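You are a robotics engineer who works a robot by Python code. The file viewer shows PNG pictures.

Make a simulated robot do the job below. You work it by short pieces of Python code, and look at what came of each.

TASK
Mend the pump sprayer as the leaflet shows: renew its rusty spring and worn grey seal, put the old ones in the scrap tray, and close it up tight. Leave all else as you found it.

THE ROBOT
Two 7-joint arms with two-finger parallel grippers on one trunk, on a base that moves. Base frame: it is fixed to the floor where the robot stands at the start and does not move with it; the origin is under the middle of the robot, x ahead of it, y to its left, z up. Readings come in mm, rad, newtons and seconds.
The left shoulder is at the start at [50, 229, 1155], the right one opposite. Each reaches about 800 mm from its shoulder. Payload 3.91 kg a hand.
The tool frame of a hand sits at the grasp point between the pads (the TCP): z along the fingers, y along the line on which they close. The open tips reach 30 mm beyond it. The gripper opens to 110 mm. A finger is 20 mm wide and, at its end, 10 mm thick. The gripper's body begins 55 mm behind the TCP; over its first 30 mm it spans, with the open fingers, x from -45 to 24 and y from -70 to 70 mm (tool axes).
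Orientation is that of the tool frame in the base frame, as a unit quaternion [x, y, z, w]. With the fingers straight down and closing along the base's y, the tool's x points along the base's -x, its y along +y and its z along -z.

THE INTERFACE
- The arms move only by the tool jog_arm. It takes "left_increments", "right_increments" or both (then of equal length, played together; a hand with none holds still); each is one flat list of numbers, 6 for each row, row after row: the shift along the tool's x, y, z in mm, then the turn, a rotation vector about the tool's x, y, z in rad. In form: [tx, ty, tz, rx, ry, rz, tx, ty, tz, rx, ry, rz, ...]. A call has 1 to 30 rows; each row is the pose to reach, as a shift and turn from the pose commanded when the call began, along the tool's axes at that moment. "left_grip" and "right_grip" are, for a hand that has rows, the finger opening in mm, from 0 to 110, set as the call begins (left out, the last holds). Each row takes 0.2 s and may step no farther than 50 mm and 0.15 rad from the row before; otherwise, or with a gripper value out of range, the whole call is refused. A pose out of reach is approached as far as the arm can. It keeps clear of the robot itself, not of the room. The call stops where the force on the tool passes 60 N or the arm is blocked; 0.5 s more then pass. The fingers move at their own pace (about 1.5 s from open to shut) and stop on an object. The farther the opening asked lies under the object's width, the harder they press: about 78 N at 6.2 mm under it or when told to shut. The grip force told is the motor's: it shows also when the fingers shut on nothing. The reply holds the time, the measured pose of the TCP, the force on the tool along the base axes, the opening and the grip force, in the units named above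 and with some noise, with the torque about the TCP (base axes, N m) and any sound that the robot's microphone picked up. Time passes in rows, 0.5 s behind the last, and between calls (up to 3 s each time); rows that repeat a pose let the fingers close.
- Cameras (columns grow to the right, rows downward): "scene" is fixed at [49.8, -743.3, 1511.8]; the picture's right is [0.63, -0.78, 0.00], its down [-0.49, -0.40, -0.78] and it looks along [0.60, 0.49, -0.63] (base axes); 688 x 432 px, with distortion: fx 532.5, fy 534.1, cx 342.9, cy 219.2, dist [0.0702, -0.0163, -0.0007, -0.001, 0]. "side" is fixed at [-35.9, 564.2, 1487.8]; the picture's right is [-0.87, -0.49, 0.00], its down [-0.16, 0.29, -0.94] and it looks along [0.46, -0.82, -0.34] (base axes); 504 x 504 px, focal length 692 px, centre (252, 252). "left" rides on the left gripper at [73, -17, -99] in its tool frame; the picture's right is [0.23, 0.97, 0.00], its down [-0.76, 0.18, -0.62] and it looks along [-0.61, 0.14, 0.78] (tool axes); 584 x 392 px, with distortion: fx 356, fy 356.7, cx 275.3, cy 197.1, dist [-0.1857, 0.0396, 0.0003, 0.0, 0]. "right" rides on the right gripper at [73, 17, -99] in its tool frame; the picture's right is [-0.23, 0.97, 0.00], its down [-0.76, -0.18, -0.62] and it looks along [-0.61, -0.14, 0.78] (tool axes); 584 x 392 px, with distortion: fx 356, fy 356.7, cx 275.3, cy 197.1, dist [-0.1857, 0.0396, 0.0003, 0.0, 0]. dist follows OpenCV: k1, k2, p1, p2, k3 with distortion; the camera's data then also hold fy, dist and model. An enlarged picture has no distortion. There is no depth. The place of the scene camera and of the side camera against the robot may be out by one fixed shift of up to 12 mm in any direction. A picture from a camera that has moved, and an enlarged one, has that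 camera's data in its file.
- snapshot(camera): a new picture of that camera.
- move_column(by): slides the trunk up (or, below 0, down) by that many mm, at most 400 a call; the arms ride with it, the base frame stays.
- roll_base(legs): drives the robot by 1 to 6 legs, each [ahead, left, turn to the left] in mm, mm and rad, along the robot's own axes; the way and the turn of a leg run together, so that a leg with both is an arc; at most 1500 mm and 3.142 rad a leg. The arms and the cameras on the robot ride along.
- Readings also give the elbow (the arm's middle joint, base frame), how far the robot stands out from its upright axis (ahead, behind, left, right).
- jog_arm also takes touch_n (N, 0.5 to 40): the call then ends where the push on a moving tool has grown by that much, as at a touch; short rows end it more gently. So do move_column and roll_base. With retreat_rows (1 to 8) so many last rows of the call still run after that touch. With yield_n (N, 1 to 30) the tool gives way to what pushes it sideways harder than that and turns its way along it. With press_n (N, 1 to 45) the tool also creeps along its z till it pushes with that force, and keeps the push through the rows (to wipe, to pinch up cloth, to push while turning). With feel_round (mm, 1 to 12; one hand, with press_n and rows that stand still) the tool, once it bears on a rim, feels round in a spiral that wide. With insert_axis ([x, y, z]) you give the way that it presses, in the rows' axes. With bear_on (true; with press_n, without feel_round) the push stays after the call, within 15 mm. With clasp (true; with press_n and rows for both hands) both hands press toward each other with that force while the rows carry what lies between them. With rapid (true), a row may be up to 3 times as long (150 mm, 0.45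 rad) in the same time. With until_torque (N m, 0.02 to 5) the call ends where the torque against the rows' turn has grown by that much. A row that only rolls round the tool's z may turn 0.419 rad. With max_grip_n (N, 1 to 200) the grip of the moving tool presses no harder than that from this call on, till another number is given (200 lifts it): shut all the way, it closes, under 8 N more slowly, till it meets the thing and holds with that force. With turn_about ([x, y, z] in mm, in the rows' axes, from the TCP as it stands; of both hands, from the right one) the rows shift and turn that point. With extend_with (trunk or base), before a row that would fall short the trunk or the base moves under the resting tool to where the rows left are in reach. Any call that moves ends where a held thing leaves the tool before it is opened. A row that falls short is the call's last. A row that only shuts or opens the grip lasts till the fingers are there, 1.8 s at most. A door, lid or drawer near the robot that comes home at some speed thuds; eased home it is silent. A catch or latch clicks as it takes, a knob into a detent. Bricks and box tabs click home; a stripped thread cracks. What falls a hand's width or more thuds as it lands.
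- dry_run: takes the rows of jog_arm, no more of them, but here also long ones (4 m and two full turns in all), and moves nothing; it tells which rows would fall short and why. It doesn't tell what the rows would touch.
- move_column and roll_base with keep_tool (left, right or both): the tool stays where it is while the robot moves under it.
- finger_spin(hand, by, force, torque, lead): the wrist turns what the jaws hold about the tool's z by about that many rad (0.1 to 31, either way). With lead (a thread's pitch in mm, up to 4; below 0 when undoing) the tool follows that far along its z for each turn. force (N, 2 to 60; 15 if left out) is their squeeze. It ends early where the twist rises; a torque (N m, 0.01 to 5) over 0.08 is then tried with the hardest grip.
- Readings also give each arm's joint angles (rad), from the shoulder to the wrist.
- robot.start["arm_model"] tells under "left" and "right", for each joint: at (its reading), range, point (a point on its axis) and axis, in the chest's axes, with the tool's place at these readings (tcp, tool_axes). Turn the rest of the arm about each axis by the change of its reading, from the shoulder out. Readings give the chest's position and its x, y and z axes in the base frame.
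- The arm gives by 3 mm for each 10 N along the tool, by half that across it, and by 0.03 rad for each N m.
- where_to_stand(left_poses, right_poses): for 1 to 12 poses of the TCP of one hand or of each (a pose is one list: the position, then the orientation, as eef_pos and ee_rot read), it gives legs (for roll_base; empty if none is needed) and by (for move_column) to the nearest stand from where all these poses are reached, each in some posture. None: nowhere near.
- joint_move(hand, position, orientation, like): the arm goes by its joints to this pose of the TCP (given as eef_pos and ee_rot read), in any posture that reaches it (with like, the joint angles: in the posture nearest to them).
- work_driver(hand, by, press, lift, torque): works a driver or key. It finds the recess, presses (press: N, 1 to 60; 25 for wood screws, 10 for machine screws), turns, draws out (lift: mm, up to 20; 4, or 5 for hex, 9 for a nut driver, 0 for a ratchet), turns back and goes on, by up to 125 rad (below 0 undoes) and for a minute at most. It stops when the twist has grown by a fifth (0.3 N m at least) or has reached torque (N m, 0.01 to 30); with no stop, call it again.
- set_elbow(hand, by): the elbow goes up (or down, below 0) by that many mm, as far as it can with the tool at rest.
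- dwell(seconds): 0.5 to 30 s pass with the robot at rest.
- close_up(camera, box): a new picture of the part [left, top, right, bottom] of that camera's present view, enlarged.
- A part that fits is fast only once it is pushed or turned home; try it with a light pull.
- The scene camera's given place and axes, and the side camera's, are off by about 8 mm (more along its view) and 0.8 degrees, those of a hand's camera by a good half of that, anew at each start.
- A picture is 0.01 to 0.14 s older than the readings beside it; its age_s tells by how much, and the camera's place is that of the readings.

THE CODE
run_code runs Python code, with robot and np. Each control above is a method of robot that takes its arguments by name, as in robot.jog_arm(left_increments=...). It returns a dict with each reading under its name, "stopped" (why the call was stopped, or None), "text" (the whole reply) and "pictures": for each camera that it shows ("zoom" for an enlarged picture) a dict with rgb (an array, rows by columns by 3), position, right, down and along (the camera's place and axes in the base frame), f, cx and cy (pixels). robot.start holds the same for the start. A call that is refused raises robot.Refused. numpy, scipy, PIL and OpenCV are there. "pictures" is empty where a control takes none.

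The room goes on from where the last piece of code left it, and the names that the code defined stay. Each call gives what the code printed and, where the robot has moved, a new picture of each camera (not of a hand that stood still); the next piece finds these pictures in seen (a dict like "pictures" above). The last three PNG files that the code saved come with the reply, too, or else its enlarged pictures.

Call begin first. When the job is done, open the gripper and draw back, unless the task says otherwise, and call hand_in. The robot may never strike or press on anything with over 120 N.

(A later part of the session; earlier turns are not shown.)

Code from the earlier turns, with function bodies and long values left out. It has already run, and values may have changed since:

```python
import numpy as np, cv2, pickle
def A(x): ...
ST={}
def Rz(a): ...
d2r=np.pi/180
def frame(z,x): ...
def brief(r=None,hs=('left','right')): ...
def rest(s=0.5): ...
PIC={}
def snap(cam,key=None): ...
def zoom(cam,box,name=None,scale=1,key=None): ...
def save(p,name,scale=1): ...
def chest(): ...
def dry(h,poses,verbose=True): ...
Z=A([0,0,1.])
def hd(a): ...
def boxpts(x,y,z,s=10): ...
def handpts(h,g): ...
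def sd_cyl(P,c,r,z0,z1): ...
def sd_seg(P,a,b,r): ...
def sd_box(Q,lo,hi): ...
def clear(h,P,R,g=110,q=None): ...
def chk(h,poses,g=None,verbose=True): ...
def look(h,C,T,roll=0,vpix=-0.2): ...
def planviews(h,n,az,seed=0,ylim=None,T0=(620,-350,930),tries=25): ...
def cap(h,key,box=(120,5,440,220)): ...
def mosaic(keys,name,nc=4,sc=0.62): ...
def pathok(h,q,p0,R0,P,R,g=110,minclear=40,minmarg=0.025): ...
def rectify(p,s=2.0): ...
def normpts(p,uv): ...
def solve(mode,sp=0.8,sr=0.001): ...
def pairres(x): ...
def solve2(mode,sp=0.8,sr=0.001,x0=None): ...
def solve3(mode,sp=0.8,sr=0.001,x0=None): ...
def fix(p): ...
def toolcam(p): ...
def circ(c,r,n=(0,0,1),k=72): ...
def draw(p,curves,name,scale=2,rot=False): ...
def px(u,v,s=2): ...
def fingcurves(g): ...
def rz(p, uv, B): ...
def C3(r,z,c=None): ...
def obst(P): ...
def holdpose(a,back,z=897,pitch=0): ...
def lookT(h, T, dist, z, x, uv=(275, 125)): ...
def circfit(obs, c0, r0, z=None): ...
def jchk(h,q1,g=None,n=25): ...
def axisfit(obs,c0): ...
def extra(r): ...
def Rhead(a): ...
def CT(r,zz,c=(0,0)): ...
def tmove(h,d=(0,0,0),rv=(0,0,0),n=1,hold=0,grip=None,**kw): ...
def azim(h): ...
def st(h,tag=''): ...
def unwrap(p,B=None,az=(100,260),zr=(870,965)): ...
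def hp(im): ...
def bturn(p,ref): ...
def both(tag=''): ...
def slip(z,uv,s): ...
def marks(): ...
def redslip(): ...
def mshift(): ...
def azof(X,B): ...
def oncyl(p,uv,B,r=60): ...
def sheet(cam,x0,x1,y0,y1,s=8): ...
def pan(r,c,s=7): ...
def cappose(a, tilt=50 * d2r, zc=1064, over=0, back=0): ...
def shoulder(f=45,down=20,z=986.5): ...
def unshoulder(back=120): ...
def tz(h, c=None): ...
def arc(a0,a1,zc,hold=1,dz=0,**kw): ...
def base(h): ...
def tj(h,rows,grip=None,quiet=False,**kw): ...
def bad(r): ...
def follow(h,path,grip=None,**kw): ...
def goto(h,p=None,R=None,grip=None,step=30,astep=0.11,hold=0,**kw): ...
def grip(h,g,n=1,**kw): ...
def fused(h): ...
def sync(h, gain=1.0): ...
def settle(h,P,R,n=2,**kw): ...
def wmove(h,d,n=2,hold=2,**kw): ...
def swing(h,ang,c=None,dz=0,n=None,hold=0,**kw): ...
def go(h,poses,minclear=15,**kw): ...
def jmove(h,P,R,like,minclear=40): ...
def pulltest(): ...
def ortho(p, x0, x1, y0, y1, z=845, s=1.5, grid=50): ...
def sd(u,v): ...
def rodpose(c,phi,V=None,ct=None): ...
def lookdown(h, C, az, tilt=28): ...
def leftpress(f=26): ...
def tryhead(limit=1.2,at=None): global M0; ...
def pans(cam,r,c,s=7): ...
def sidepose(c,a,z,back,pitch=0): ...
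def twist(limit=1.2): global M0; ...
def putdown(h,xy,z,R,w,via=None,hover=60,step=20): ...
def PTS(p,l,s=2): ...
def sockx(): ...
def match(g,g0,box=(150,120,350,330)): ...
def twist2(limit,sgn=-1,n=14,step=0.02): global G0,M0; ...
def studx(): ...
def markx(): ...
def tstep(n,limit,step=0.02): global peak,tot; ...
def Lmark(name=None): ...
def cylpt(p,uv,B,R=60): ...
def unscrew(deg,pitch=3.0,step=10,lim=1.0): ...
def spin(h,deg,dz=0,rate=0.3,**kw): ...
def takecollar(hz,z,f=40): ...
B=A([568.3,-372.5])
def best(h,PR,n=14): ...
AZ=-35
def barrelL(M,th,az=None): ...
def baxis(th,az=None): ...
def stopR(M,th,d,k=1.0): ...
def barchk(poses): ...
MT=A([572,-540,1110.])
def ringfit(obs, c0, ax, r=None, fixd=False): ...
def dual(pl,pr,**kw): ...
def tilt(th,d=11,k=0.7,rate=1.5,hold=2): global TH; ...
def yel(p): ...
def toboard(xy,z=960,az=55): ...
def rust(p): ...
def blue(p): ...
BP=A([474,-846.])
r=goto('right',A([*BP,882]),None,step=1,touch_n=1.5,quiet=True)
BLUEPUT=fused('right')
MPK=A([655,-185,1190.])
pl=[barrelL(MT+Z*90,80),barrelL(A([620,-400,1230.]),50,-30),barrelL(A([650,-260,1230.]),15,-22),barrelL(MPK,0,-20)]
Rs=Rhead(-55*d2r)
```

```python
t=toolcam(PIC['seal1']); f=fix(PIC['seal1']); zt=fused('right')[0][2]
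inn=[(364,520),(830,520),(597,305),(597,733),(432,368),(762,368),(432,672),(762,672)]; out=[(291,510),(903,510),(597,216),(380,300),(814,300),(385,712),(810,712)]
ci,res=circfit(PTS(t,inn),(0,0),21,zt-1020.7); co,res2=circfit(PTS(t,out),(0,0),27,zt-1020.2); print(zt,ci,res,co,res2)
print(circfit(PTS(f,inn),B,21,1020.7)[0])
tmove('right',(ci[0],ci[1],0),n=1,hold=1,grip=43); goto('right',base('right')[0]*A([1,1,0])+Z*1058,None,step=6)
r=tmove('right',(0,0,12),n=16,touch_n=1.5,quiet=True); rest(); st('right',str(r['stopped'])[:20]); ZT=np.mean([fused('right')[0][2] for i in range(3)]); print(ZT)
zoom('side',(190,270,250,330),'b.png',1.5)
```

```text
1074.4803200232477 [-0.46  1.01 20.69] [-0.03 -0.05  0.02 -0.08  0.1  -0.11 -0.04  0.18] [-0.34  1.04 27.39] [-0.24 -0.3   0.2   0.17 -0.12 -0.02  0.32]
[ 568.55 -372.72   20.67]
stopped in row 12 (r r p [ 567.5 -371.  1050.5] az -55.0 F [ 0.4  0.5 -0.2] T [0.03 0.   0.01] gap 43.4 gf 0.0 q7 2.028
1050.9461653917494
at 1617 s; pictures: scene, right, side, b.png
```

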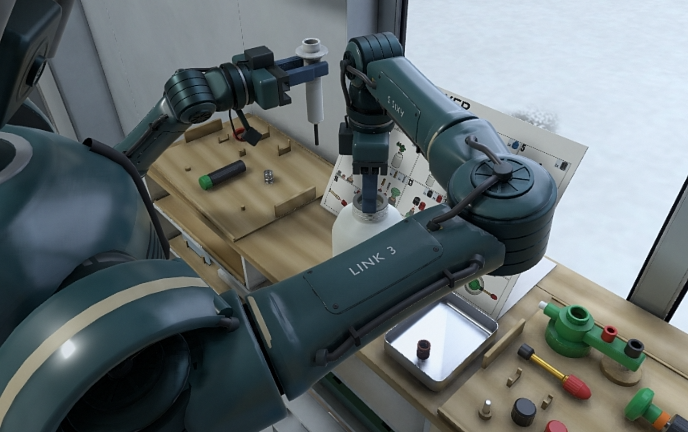

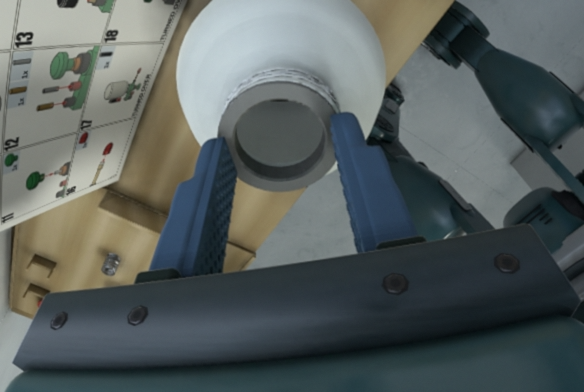

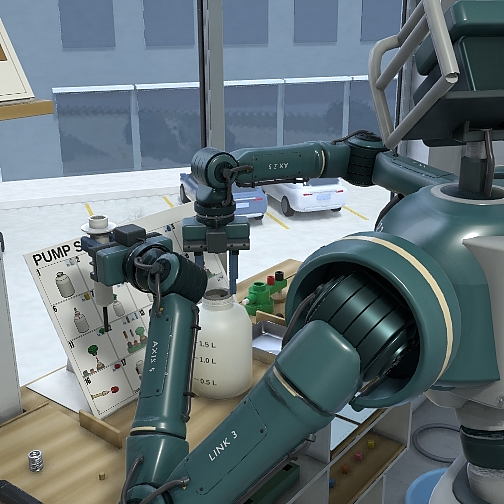

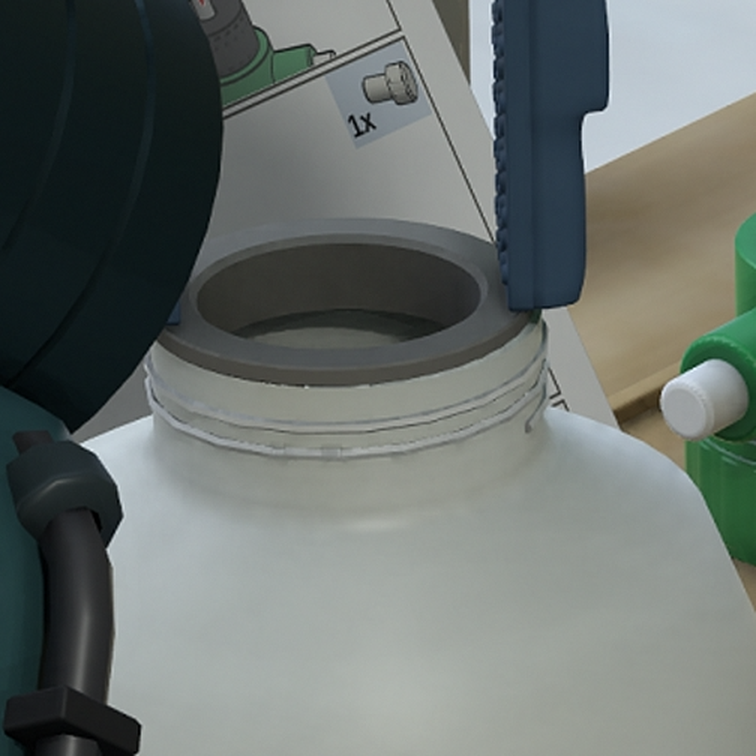

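```python
tmove('right',(0,0,-1.5),n=1,hold=1); grip('right',62,n=4); tmove('right',(0,0,4.3),n=3,hold=2); print(np.mean([fused('right')[0][2] for i in range(3)]))
zoom('side',(190,270,250,330),'a.png',1.5)
grip('right',0,n=9,max_grip_n=7); rest(); st('right')
for i in range(4):
    wmove('right',(0,0,1.5),n=1,hold=2); st('right')
    if ST['right_force'][2]<-2.5: break
zoom('side',(190,270,250,330),'b.png',1.5)
```

```text
1048.4950371191444
 r p [ 567.1 -370.2 1048.1] az -55.2 F [1.  0.5 0.1] T [-0.01  0.   -0.01] gap 53.1 gf 6.9 q7 2.032
 r p [ 566.5 -373.  1049.6] az -55.2 F [-1.  -0.4 -0.5] T [0.01 0.   0.  ] gap 53.1 gf 6.8 q7 2.03
 r p [ 567.1 -371.8 1051.2] az -55.2 F [-0.3  0.1  0.2] T [-0.03 -0.03  0.02] gap 53.1 gf 6.6 q7 2.03
 r p [ 566.8 -370.5 1052.1] az -55.2 F [ 0.7  0.4 -0.5] T [-0.02  0.02  0.  ] gap 53.1 gf 6.0 q7 2.033
 r p [ 567.6 -372.4 1053.7] az -55.2 F [-0.6 -0.1  0.6] T [-0.01  0.01  0.02] gap 53.1 gf 6.9 q7 2.028
at 1626 s; pictures: scene, right, side, a.png, b.png
```

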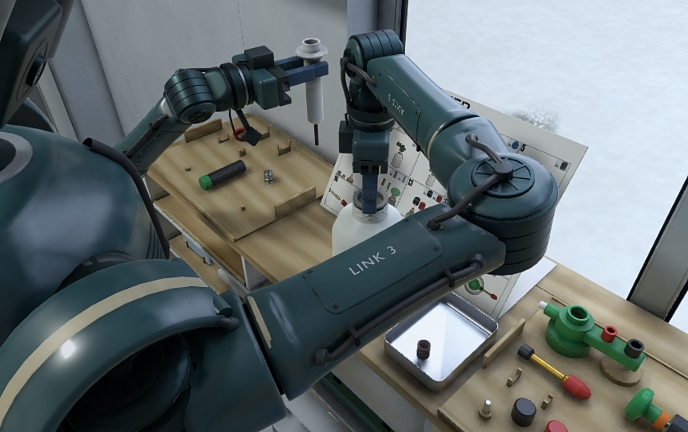

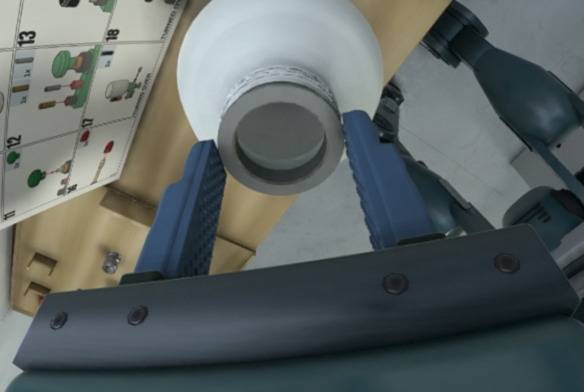

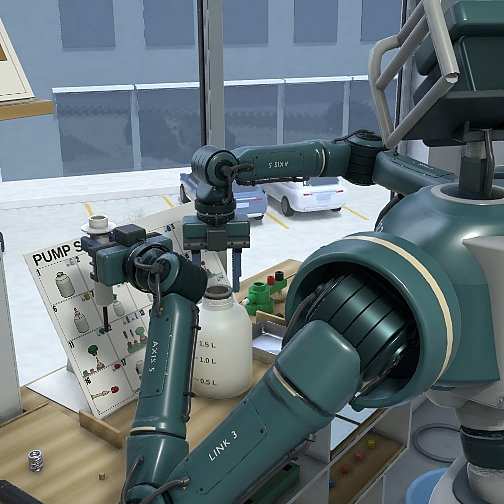

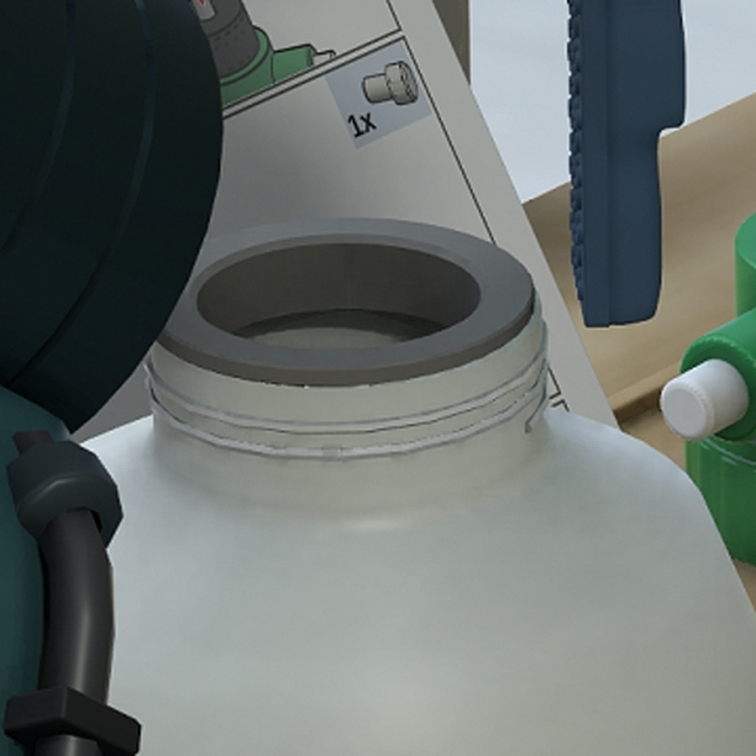

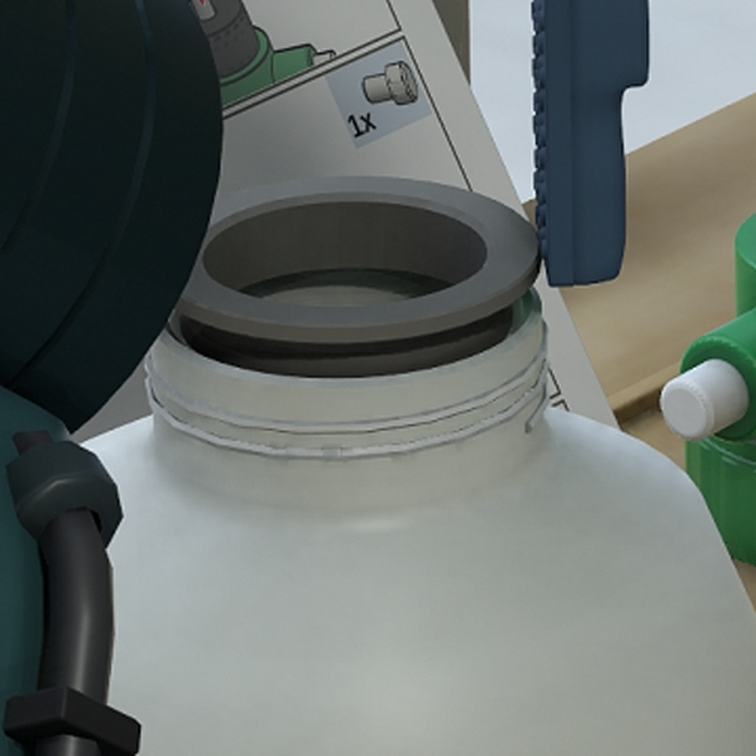

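```python
r=wmove('right',(0,0,30),n=12,hold=1,touch_n=2); st('right'); zoom('side',(190,255,260,325),'a.png',1.5,key='sealout'); zoom('right',(180,50,380,220),None,key='sealheld')
SEP=A([562,-536.]); Rt=Rhead(-20*d2r)
go('right',[(A([566,-450,1090]),Rhead(-40*d2r)),(A([*SEP,1060]),Rt),(A([*SEP,930]),Rt)],step=15,astep=0.06); st('right')
zoom('right',(100,0,460,240),'b.png',1.5)
```

```text
r p [ 567.8 -371.8 1084.2] az -55.2 F [ 0.6  0.2 -0.3] T [-0.01  0.02 -0.03] gap 53.1 gf 6.6 q7 2.019
 r p [ 562.2 -536.4  929.7] az -20.0 F [0.2 0.  0.1] T [-0.01 -0.01  0.05] gap 53.1 gf 6.2 q7 1.131
at 1635 s; pictures: scene, right, side, a.png, b.png
```

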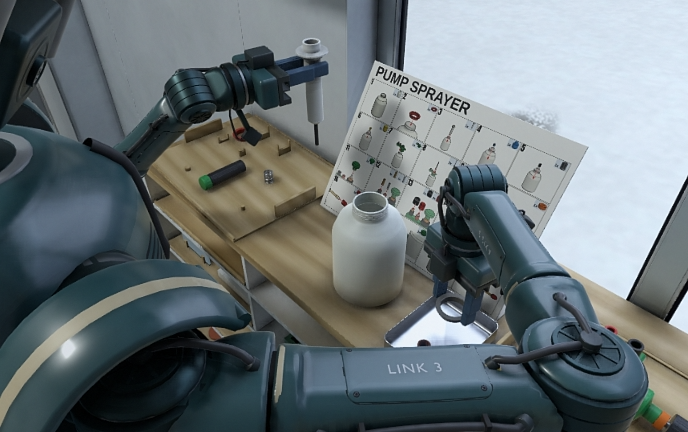

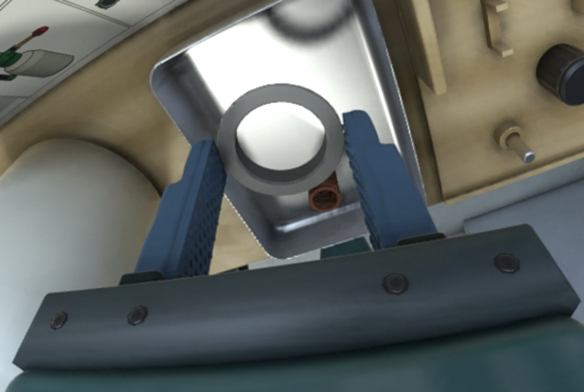

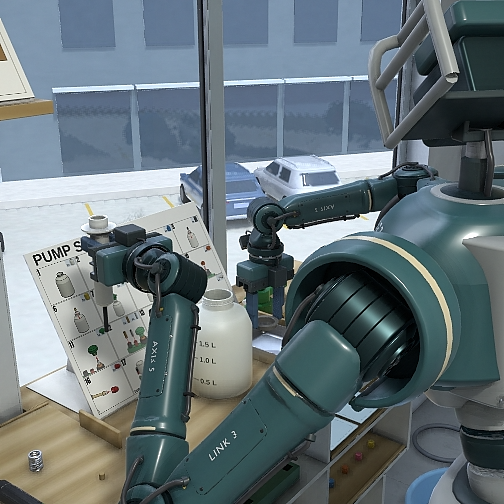

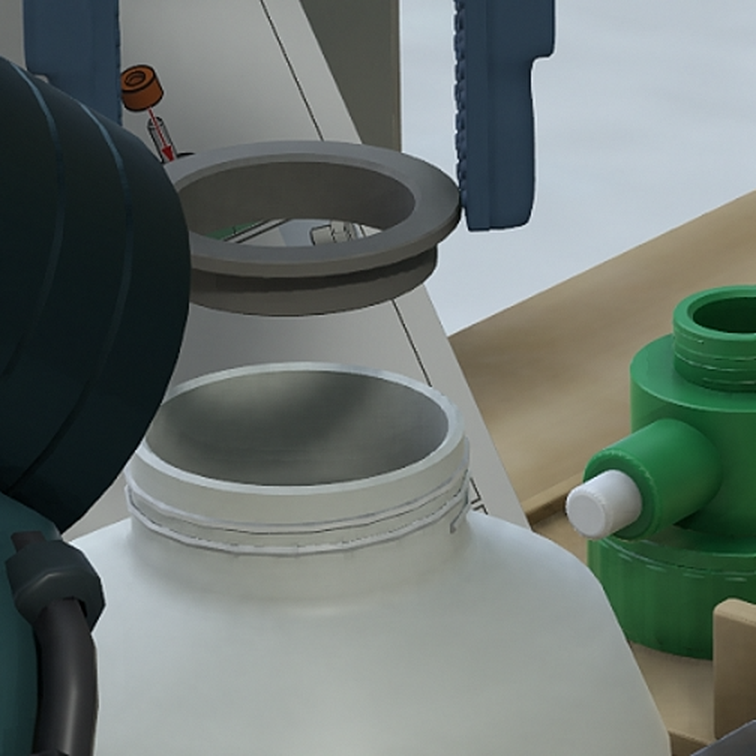

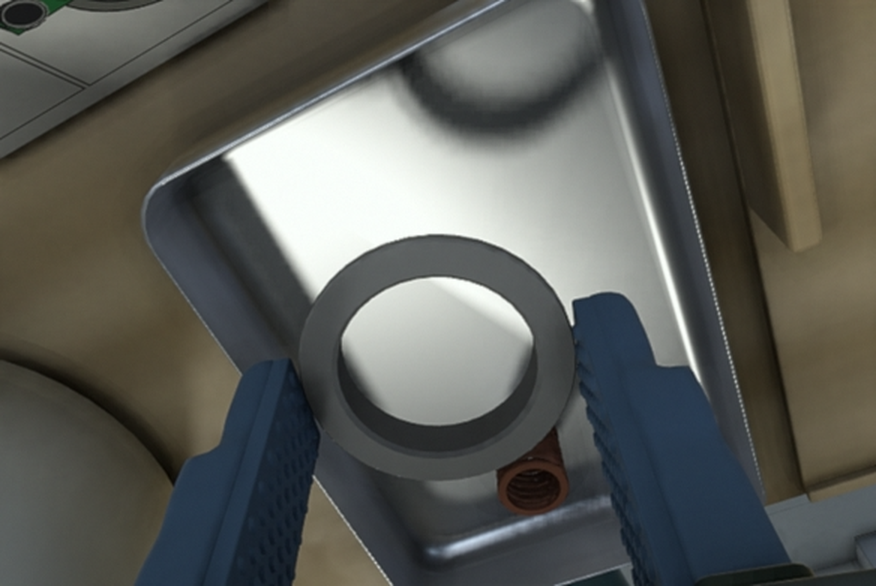

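```python
Rt=Rhead(-10*d2r); goto('right',A([*SEP,915]),Rt,step=6); print(clear('right',A([*SEP,880]),Rt,60)[:4])
goto('right',A([*SEP,890]),Rt,step=4,touch_n=2)
r=goto('right',A([*SEP,874]),None,step=1,touch_n=1.3,quiet=True); rest(); st('right',str(r['stopped'])[:20])
if r['stopped']:
    grip('right',61,n=6,max_grip_n=5); wmove('right',(0,0,70),n=8,hold=1); sync('right')
zoom('right',(100,0,460,240),'b.png',1.5)
```

```text
[(-20.0, 'fing', 'tray'), (10.0, 'fing', 'table'), (16.297634578652843, 'fing', 'fence'), (32.029931803450296, 'cam', 'leaf')]
stopped in row 10 (r r p [ 560.5 -536.3  881.6] az -10.4 F [ 0.3 -0.6  1.1] T [ 0.    0.   -0.04] gap 53.1 gf 6.5 q7 0.953
at 1645 s; pictures: scene, right, side, b.png
```

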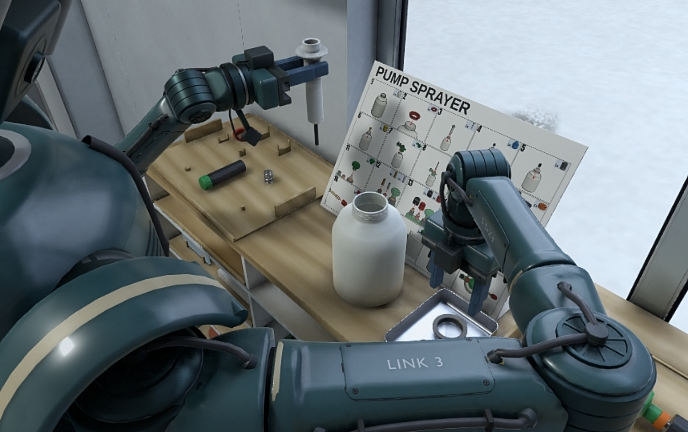

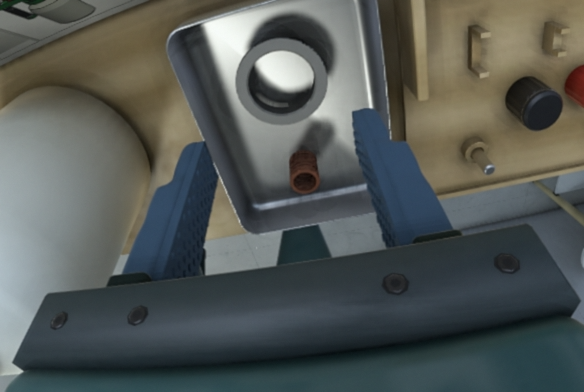

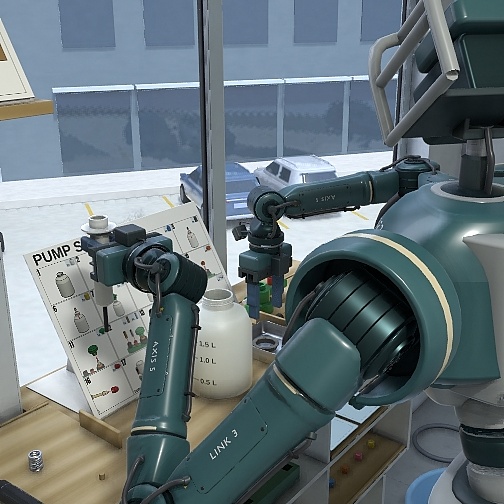

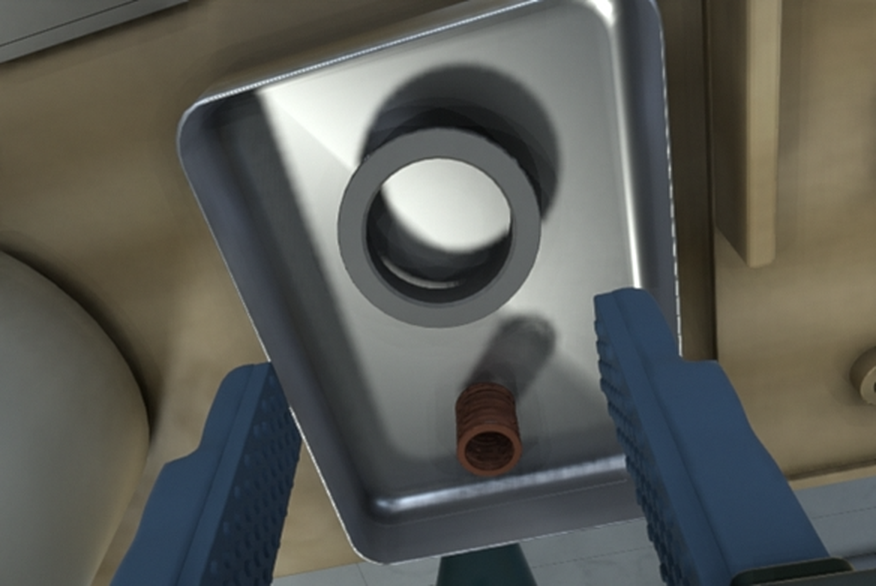

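```python
Rb=Rhead(-35*d2r)
go('right',[(A([530,-600,1060]),Rt),(A([500,-700,1180]),Rb)],step=30,grip=44,max_grip_n=200)
MH=A([555,-520,1140.])
pl=[barrelL(A([650,-250,1245.]),0,-22),barrelL(A([610,-420,1245.]),0,-30),barrelL(A([560,-520,1240.]),0),barrelL(MH,0)]
print(barchk(pl)); go('left',pl,step=25); settle('left',*barrelL(MH,0),n=1)
go('right',[(A([540,-620,1235]),Rb),(MH+Z*90,Rb)],step=25); settle('right',MH+Z*50,Rb,step=10,n=1)
p=zoom('right',(180,30,380,164),'a.png',2,key='ho2'); brief()
```

```text
(39.821198611131024, 'neck')
left p [ 546.4 -513.8 1102.7] z [0.824, -0.567, 0.0] x [0.0, 0.0, -1.0] F [0.2 0.4 0.5] T [-0.01  0.04  0.01] gap 26.0 gf 61.1 q [ 0.7  -0.13 -1.11  1.8  -0.54 -1.08  0.91] el [ 381. -144.  948.]
right p [ 555.1 -518.5 1190.8] z [0.001, -0.003, -1.0] x [0.816, -0.578, 0.003] F [0.4 0.  0. ] T [0.01 0.   0.  ] gap 44.2 gf 0.1 q [ 2.17  0.6  -1.82  1.48 -1.1   1.72  1.33] el [ 319. -700. 1328.]
t 1660.3 stopped None chest [ 106.4 -273.8 1179.8] ["right joints allow a turn about the tool's z of: [1.92, -4.363]"]
at 1660 s; pictures: scene, right, left, side, a.png
```

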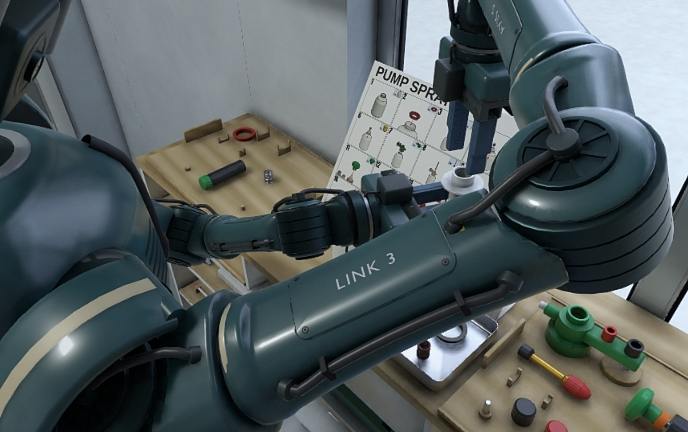

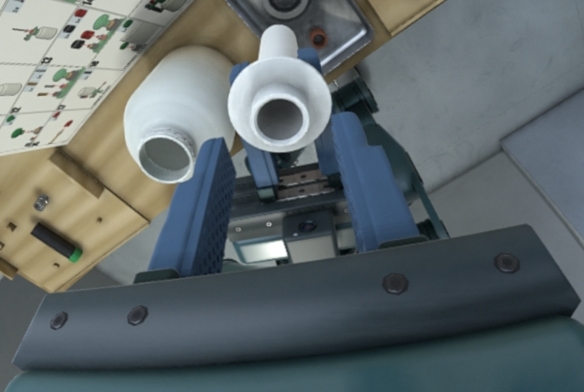

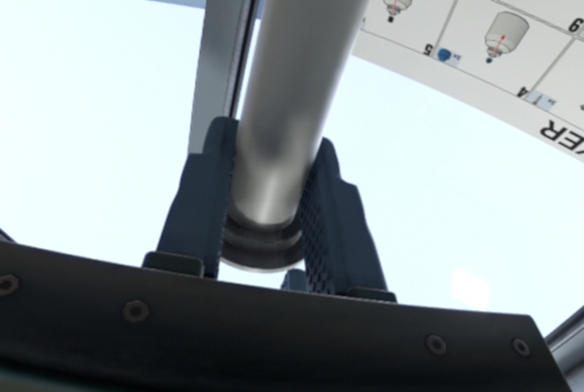

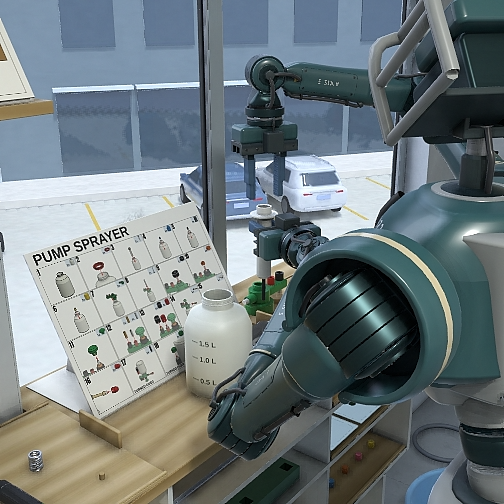

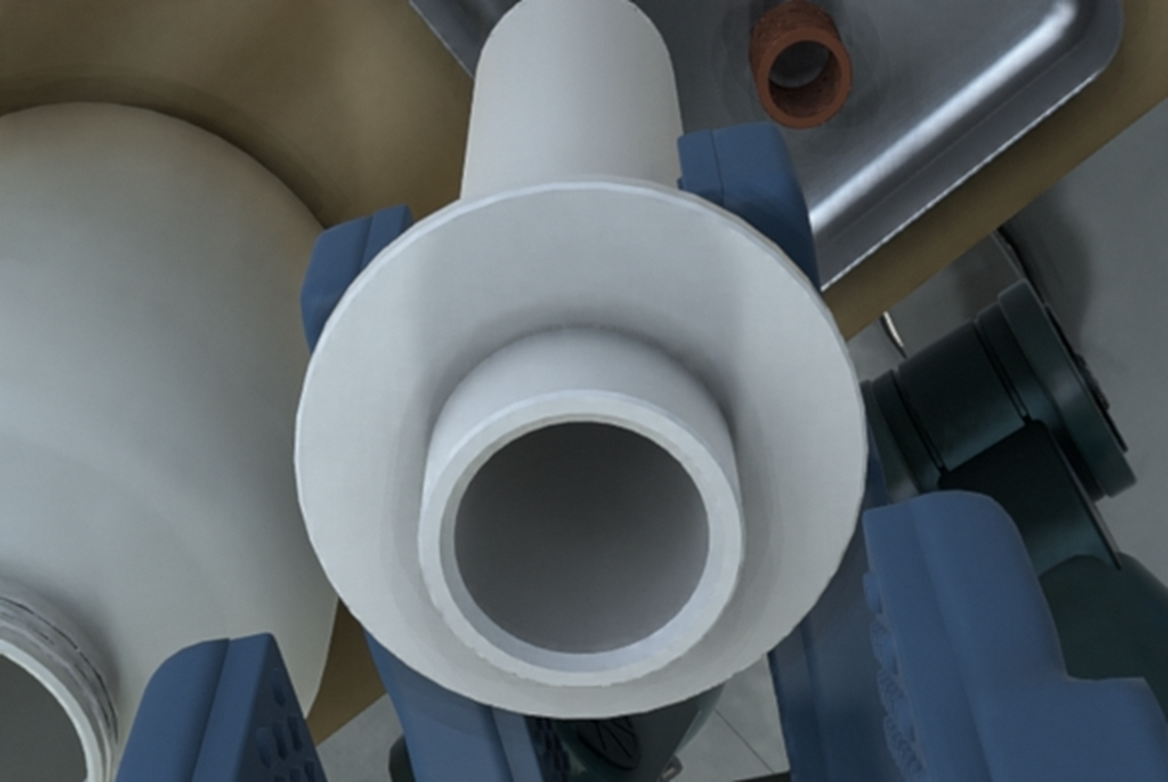

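```python
t=toolcam(PIC['ho2'])
m=PTS(t,[(418,540),(746,540),(582,391),(582,688),(466,435),(698,435)]); fl=PTS(t,[(294,455),(868,455),(581,184),(581,719),(378,262),(784,262)])
c,res=ringfit([(m,14.2,0),(fl,26.6,15)],A([0,0,50.]),A([0,0,1.])); print('mouth in tool',c,res)
tmove('right',(c[0],c[1],0),n=1,hold=1); r=tmove('right',(0,0,c[2]-17.5),n=12,touch_n=2); rest()
grip('right',0,n=7,max_grip_n=10); grip('right',0,n=3,max_grip_n=35); rest(); both()
grip('left',31,n=4,max_grip_n=6); grip('left',50,n=3); tmove('left',(0,0,-70),n=8,hold=1); sync('left'); sync('right'); both()
snap('right','barheld2'); zoom('side',(215,170,335,290),'a.png',1.5)
go('right',[(A([540,-640,1200]),Rb)],step=20)
# left: roll back to camera-up and head for the left board
P1=A([490,-400,1130.]); Rup=frame(hd(AZ*d2r),Z)
def down(az,tilt):
    l=hd(az*d2r); return frame(l*np.sin(tilt*d2r)-Z*np.cos(tilt*d2r),l)
SEAL=A([765,149,855.]); Rn=down(19,20)
path=[(P1,Rup@Rz(-np.pi)),(P1,Rup@Rz(-np.pi/2)),(P1,Rup),(A([560,-230,1090]),down(-25,55)),(A([640,-50,1030]),down(-5,30)),(SEAL-Rn[:,2]*130,Rn)]
chk('left',path+[(SEAL-Rn[:,2]*26,Rn)]); dry('left',path+[(SEAL-Rn[:,2]*26,Rn)])
```

```text
mouth in tool [ 0.31 -0.24 50.3 ] [ 0.05  0.15  0.15 -0.19  0.13  0.12  0.09  0.08 -0.28  0.09 -0.06 -0.19  0.09]
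 r p [ 555.4 -518.8 1158.1] az -34.8 F [0.4 0.6 2. ] T [-0.04 -0.03 -0.03] gap 26.7 gf 31.2 q7 1.344
      left F [-0.3 -0.8 -3.1] T [ 0.02  0.01 -0.03] 26.0 61.5 [ 546.8 -512.6 1103. ]
 r p [ 554.7 -518.6 1158.6] az -34.8 F [ 0.2  0.2 -0.6] T [ 0.   -0.01  0.  ] gap 26.7 gf 30.8 q7 1.344
      left F [-0.4 -0.1 -0.7] T [0.   0.01 0.03] 50.1 0.1 [ 488.1 -473.5 1102.8]
  chk [ 490. -400. 1130.] clear 81 upper/table ikerr 0 [ 0.6   0.1  -1.08  2.32 -0.45 -1.3   0.76]
  chk [ 490. -400. 1130.] clear 77 upper/table ikerr 0 [ 1.16  0.27 -1.47  2.32 -0.3  -1.52 -0.26]
  chk [ 490. -400. 1130.] clear 76 body/bottle ikerr 0 [ 1.72  0.21 -1.88  2.32 -0.06 -1.63 -1.27]
  chk [ 560. -230. 1090.] clear 64 fing/neck ikerr 0 [ 1.91  0.85 -1.85  2.41  0.73 -1.19 -1.62]
  chk [ 640.  -50. 1030.] clear 87 fing/bottle ikerr 0 [ 1.95  1.15 -1.97  2.02  1.24 -1.15 -2.12]
  chk [723. 135. 977.] clear 98 fing/table ikerr 0 [ 1.82  1.12 -2.01  1.34  1.49 -1.11 -2.4 ]
  chk [757. 146. 879.] clear -0 fing/table ikerr 0 [ 1.55  0.95 -2.02  1.02  1.6  -0.88 -2.52]
dry: every row is in reach
at 1676 s; pictures: scene, right, left, side, a.png
```

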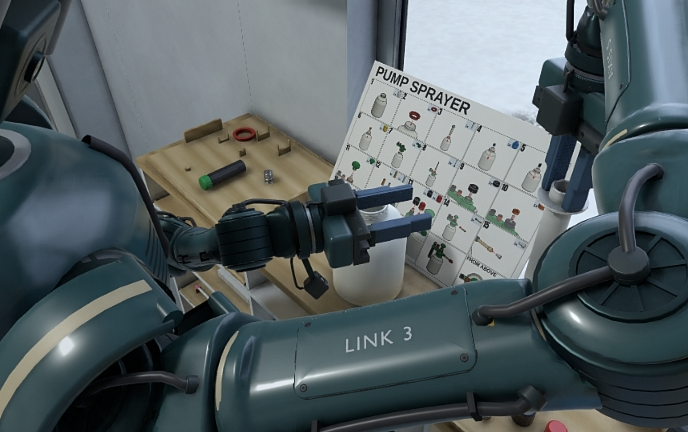

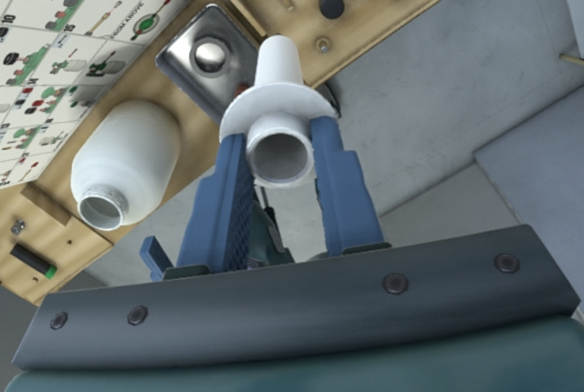

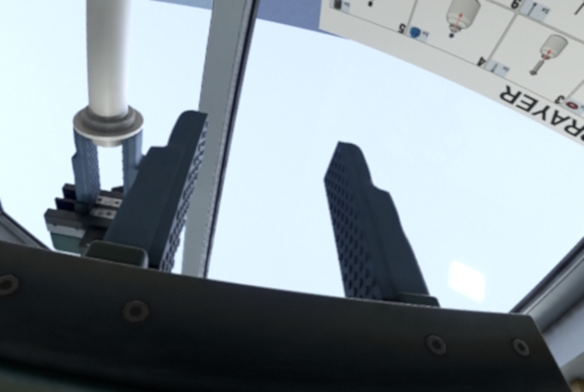

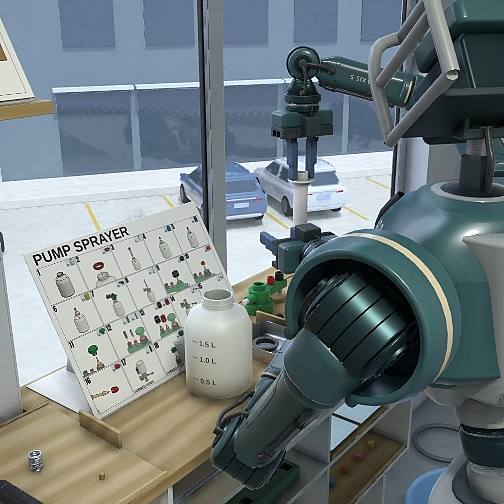

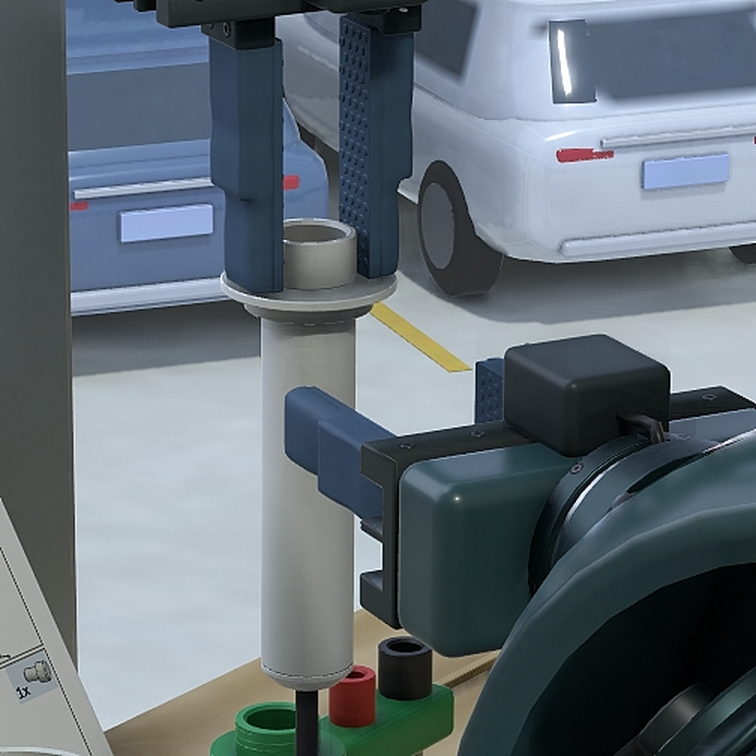

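```python
Rn=down(19,12)
path=[(P1,Rup@Rz(-np.pi)),(P1,Rup@Rz(-np.pi/2)),(P1,Rup),(A([560,-230,1090]),down(-25,55)),(A([640,-50,1030]),down(-5,30)),(SEAL-Rn[:,2]*110,Rn)]
dry('left',path+[(SEAL-Rn[:,2]*26,Rn)])
go('left',path,step=30,grip=64,max_grip_n=200); sync('left'); goto('left',SEAL-Rn[:,2]*110,Rn); brief(hs=('left',))
f=fix(snap('left','ns1')); save(ortho(f,661,861,51,251,z=850,s=4),'b.png'); zoom('left',(170,0,390,147),'a.png',2,key='ns1z')
```

```text
dry: every row is in reach
left p [744.2 141.8 961.9] z [0.194, 0.071, -0.978] x [0.924, 0.322, 0.206] F [-0.2  0.6  0.8] T [ 0.    0.01 -0.02] gap 64.2 gf 0.0 q [ 1.7   0.97 -1.96  1.03  1.67 -1.19 -2.61] el [ 413.  161. 1202.]
t 1690.6 stopped None chest [ 105.8 -274.9 1185.2] ["left joints allow a turn about the tool's z of: [0.349, -5.585]"]
at 1691 s; pictures: scene, left, side, b.png, a.png
```

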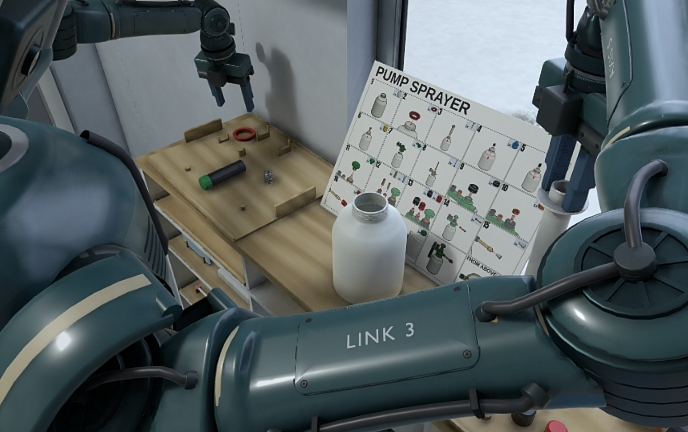

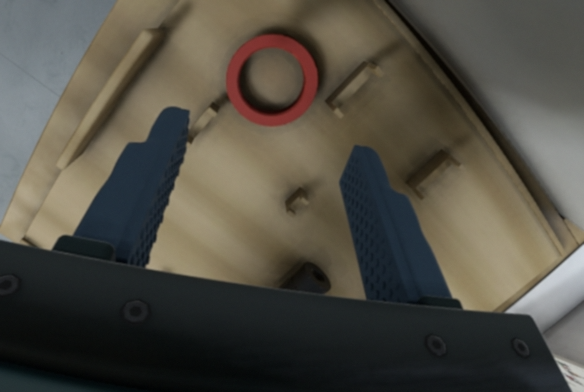

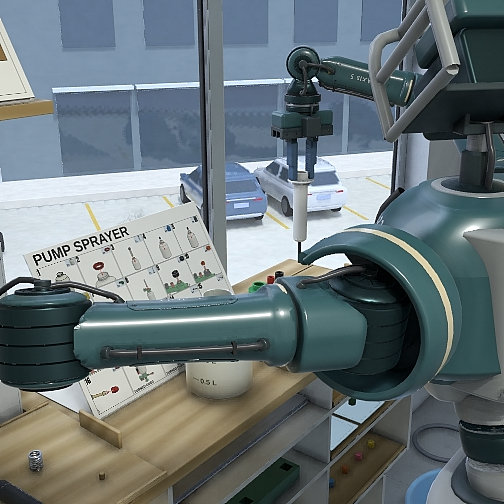

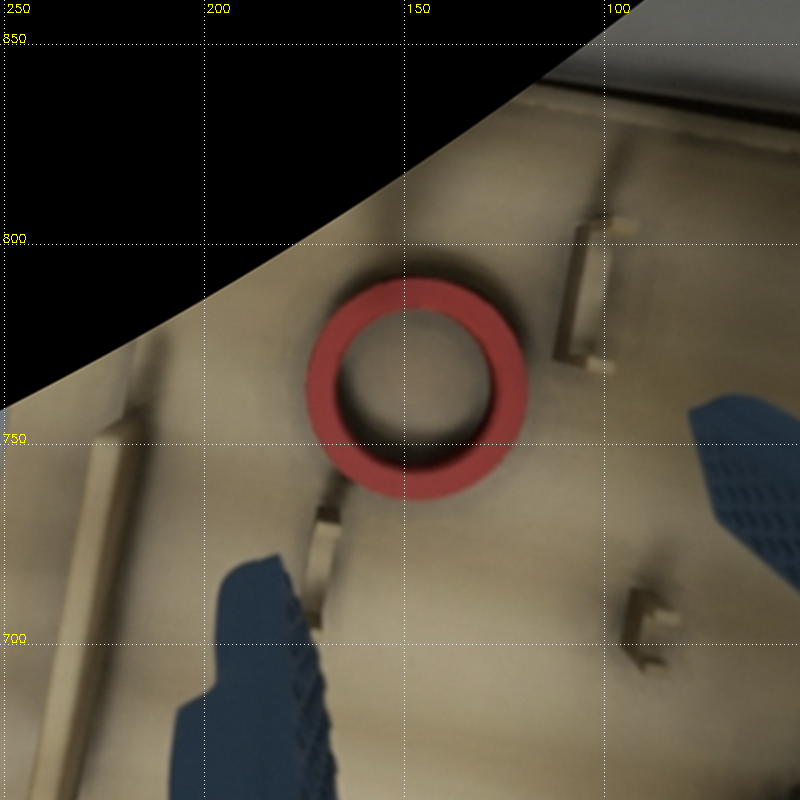

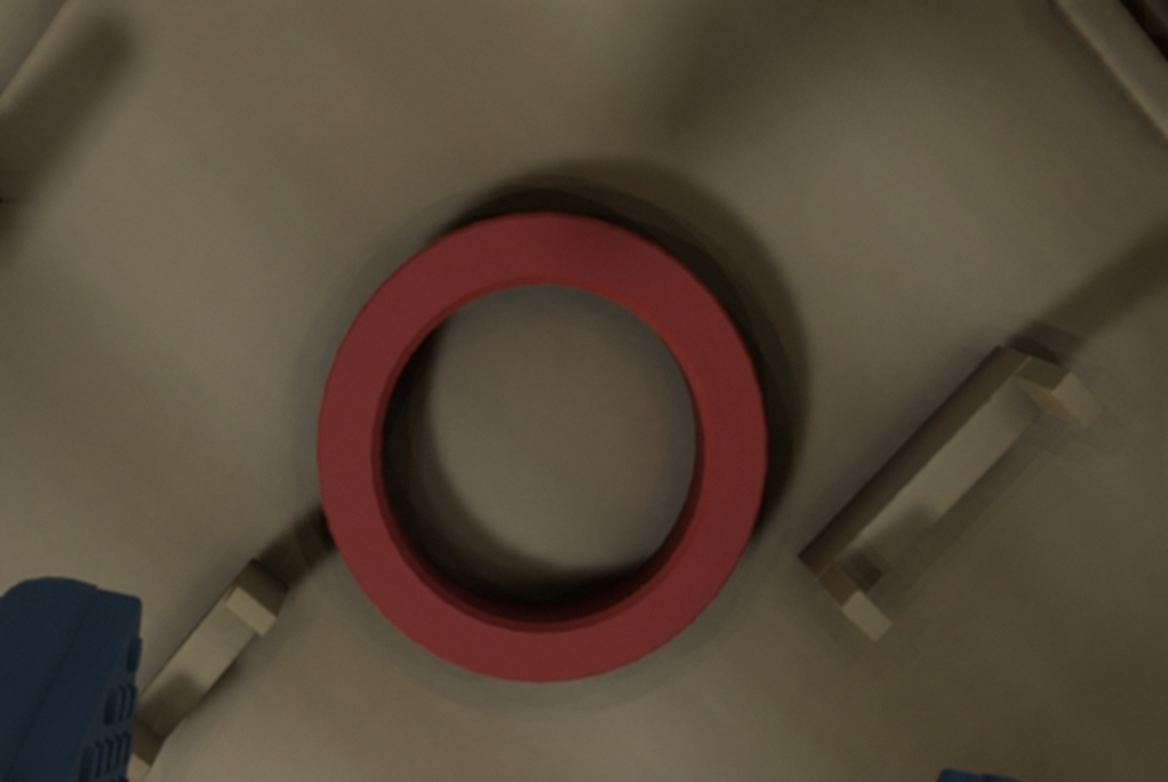

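```python
f=fix(PIC['ns1z']); pts_=[(318,445),(767,445),(542,212),(542,683),(384,280),(700,280),(384,612),(700,612)]
for zz in (853,855,857): print(circfit(PTS(f,pts_),(764,147),27,zz)[0])
SEAL=A([*circfit(PTS(f,pts_),(764,147),27,856)[0][:2],856]); Rn=Rhead(-78*d2r)
pp=[(A([735,140,960]),down(-20,5)),(A([*SEAL[:2],935]),Rn)]
chk('left',pp); ok=dry('left',pp+[(A([*SEAL[:2],878]),Rn)])
if ok:
    go('left',pp,step=15); settle('left',A([*SEAL[:2],915]),Rn,step=8); zoom('left',(170,30,390,177),'a.png',2,key='ns2'); brief(hs=('left',))
```

```text
[764.23 147.18  27.38]
[764.44 147.42  27.12]
[764.66 147.66  26.87]
  chk [735. 140. 960.] clear 81 fing/table ikerr 69 [ 1.56  1.12 -1.67  1.28  1.46 -1.33 -2.97]
  chk [765. 148. 935.] clear 57 fing/table ikerr 188 [ 1.81  0.76 -2.54  1.46  1.13 -0.66 -2.97]
dry: left hand would fall short: row 1, 2, 3, 4 (row 1: joint 7 at its end (1 is at the shoulder); short by 5.0 mm and 0.349 rad; the last pose is in reach with the trunk moved by -100.0 mm; with extend_with the robot looks for a place from which the rows are in reach)
at 1691 s; pictures: scene, side
```

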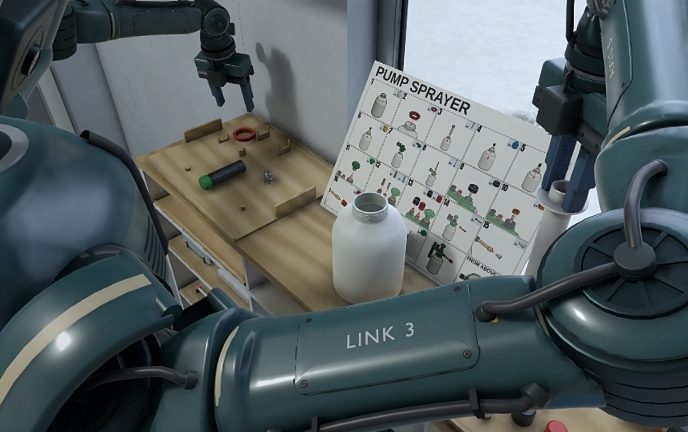

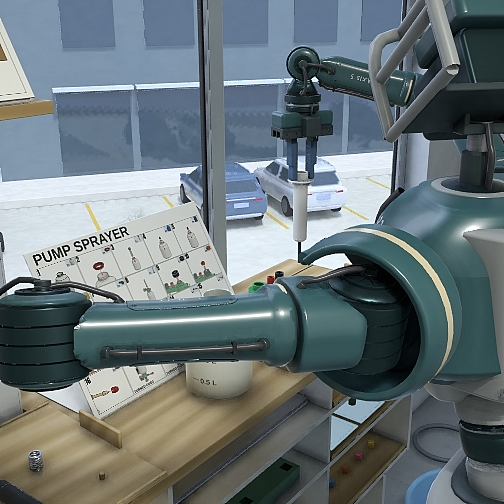

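```python
Rn=Rhead(104*d2r)
pp=[(A([735,140,960]),Rz(40*d2r)@down(19,5)),(A([*SEAL[:2],935]),Rn)]
chk('left',pp+[(A([*SEAL[:2],880]),Rn)]); ok=dry('left',pp+[(A([*SEAL[:2],878]),Rn)])
if ok:
    go('left',pp,step=15); settle('left',A([*SEAL[:2],915]),Rn,step=8); zoom('left',(170,30,390,177),'a.png',2,key='ns2'); brief(hs=('left',))
```

```text
chk [735. 140. 960.] clear 81 fing/table ikerr 0 [ 1.69  0.88 -1.98  0.89  1.75 -1.34 -1.99]
  chk [765. 148. 935.] clear 57 fing/table ikerr 2 [ 1.47  0.52 -1.92  0.07  1.96 -1.46 -1.63]
  chk [765. 148. 880.] clear 2 fing/table ikerr 21 [ 1.37  0.51 -2.11  0.06  2.21 -1.36 -1.64]
dry: left hand would fall short: row 5 (row 5: the arm is stretched; short by 47.0 mm and 0.017 rad; the last pose is in reach with the trunk moved by -100.0 mm; with extend_with the robot looks for a place from which the rows are in reach)
at 1691 s; pictures: scene, side
```

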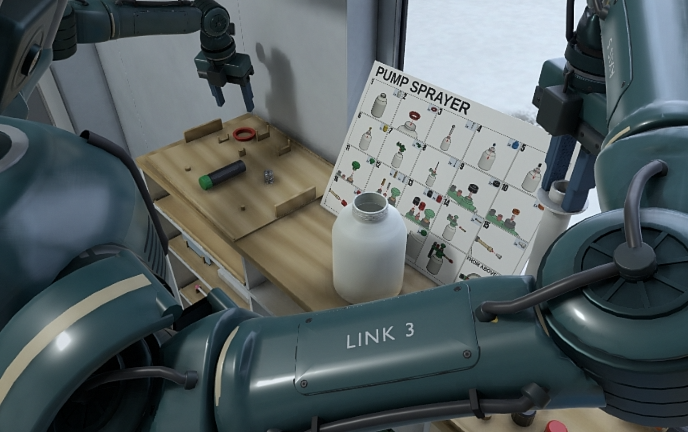

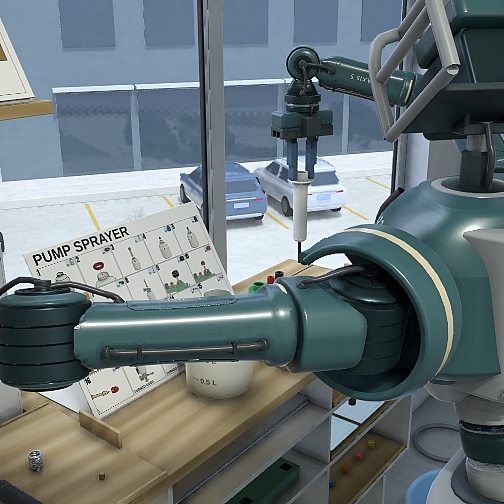

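```python
def lean(xaz,t):
    l=hd(xaz*d2r); t=t*d2r; return frame(-l*np.sin(t)-Z*np.cos(t),l)   # leans away from the camera side
Rn=lean(152,17); CS=A([0,0,26.3]); SC=A([*SEAL[:2],854.5])
pp=[(A([725,140,965]),Rz(45*d2r)@down(19,3)),(A([735,145,960]),lean(110,5)),(SC-Rn@CS+Z*55,Rn)]
chk('left',pp+[(SC-Rn@CS,Rn)]); ok=dry('left',pp+[(SC-Rn@CS-Z*5,Rn)])
if ok:
    go('left',pp,step=15); settle('left',SC-Rn@CS+Z*32,Rn,step=8); zoom('left',(160,40,400,200),'a.png',2,key='ns2'); brief(hs=('left',))
```

```text
chk [725. 140. 965.] clear 83 fing/table ikerr 0 [ 1.71  0.91 -1.98  0.92  1.77 -1.37 -1.9 ]
  chk [735. 145. 960.] clear 81 fing/table ikerr 0 [ 1.65  0.87 -1.95  0.74  1.92 -1.37 -1.25]
  chk [758. 151. 935.] clear 55 fing/table ikerr 0 [ 1.6   0.96 -1.94  0.84  1.98 -1.07 -0.55]
  chk [758. 151. 880.] clear 0 fing/table ikerr 0 [ 1.46  0.91 -1.92  0.74  2.04 -0.98 -0.62]
dry: every row is in reach
left p [757.7 150.5 911.7] z [0.26, -0.136, -0.956] x [-0.844, 0.448, -0.293] F [ 0.5 -0.6  0.6] T [-0.02  0.01  0.03] gap 64.2 gf 0.0 q [ 1.51  0.95 -1.85  0.81  1.94 -1.05 -0.56] el [ 420.  152. 1164.]
t 1701.0 stopped None chest [ 107.3 -273.8 1184. ] ["left joints allow a turn about the tool's z of: [2.443, -3.665]"]
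at 1701 s; pictures: scene, left, side, a.png
```

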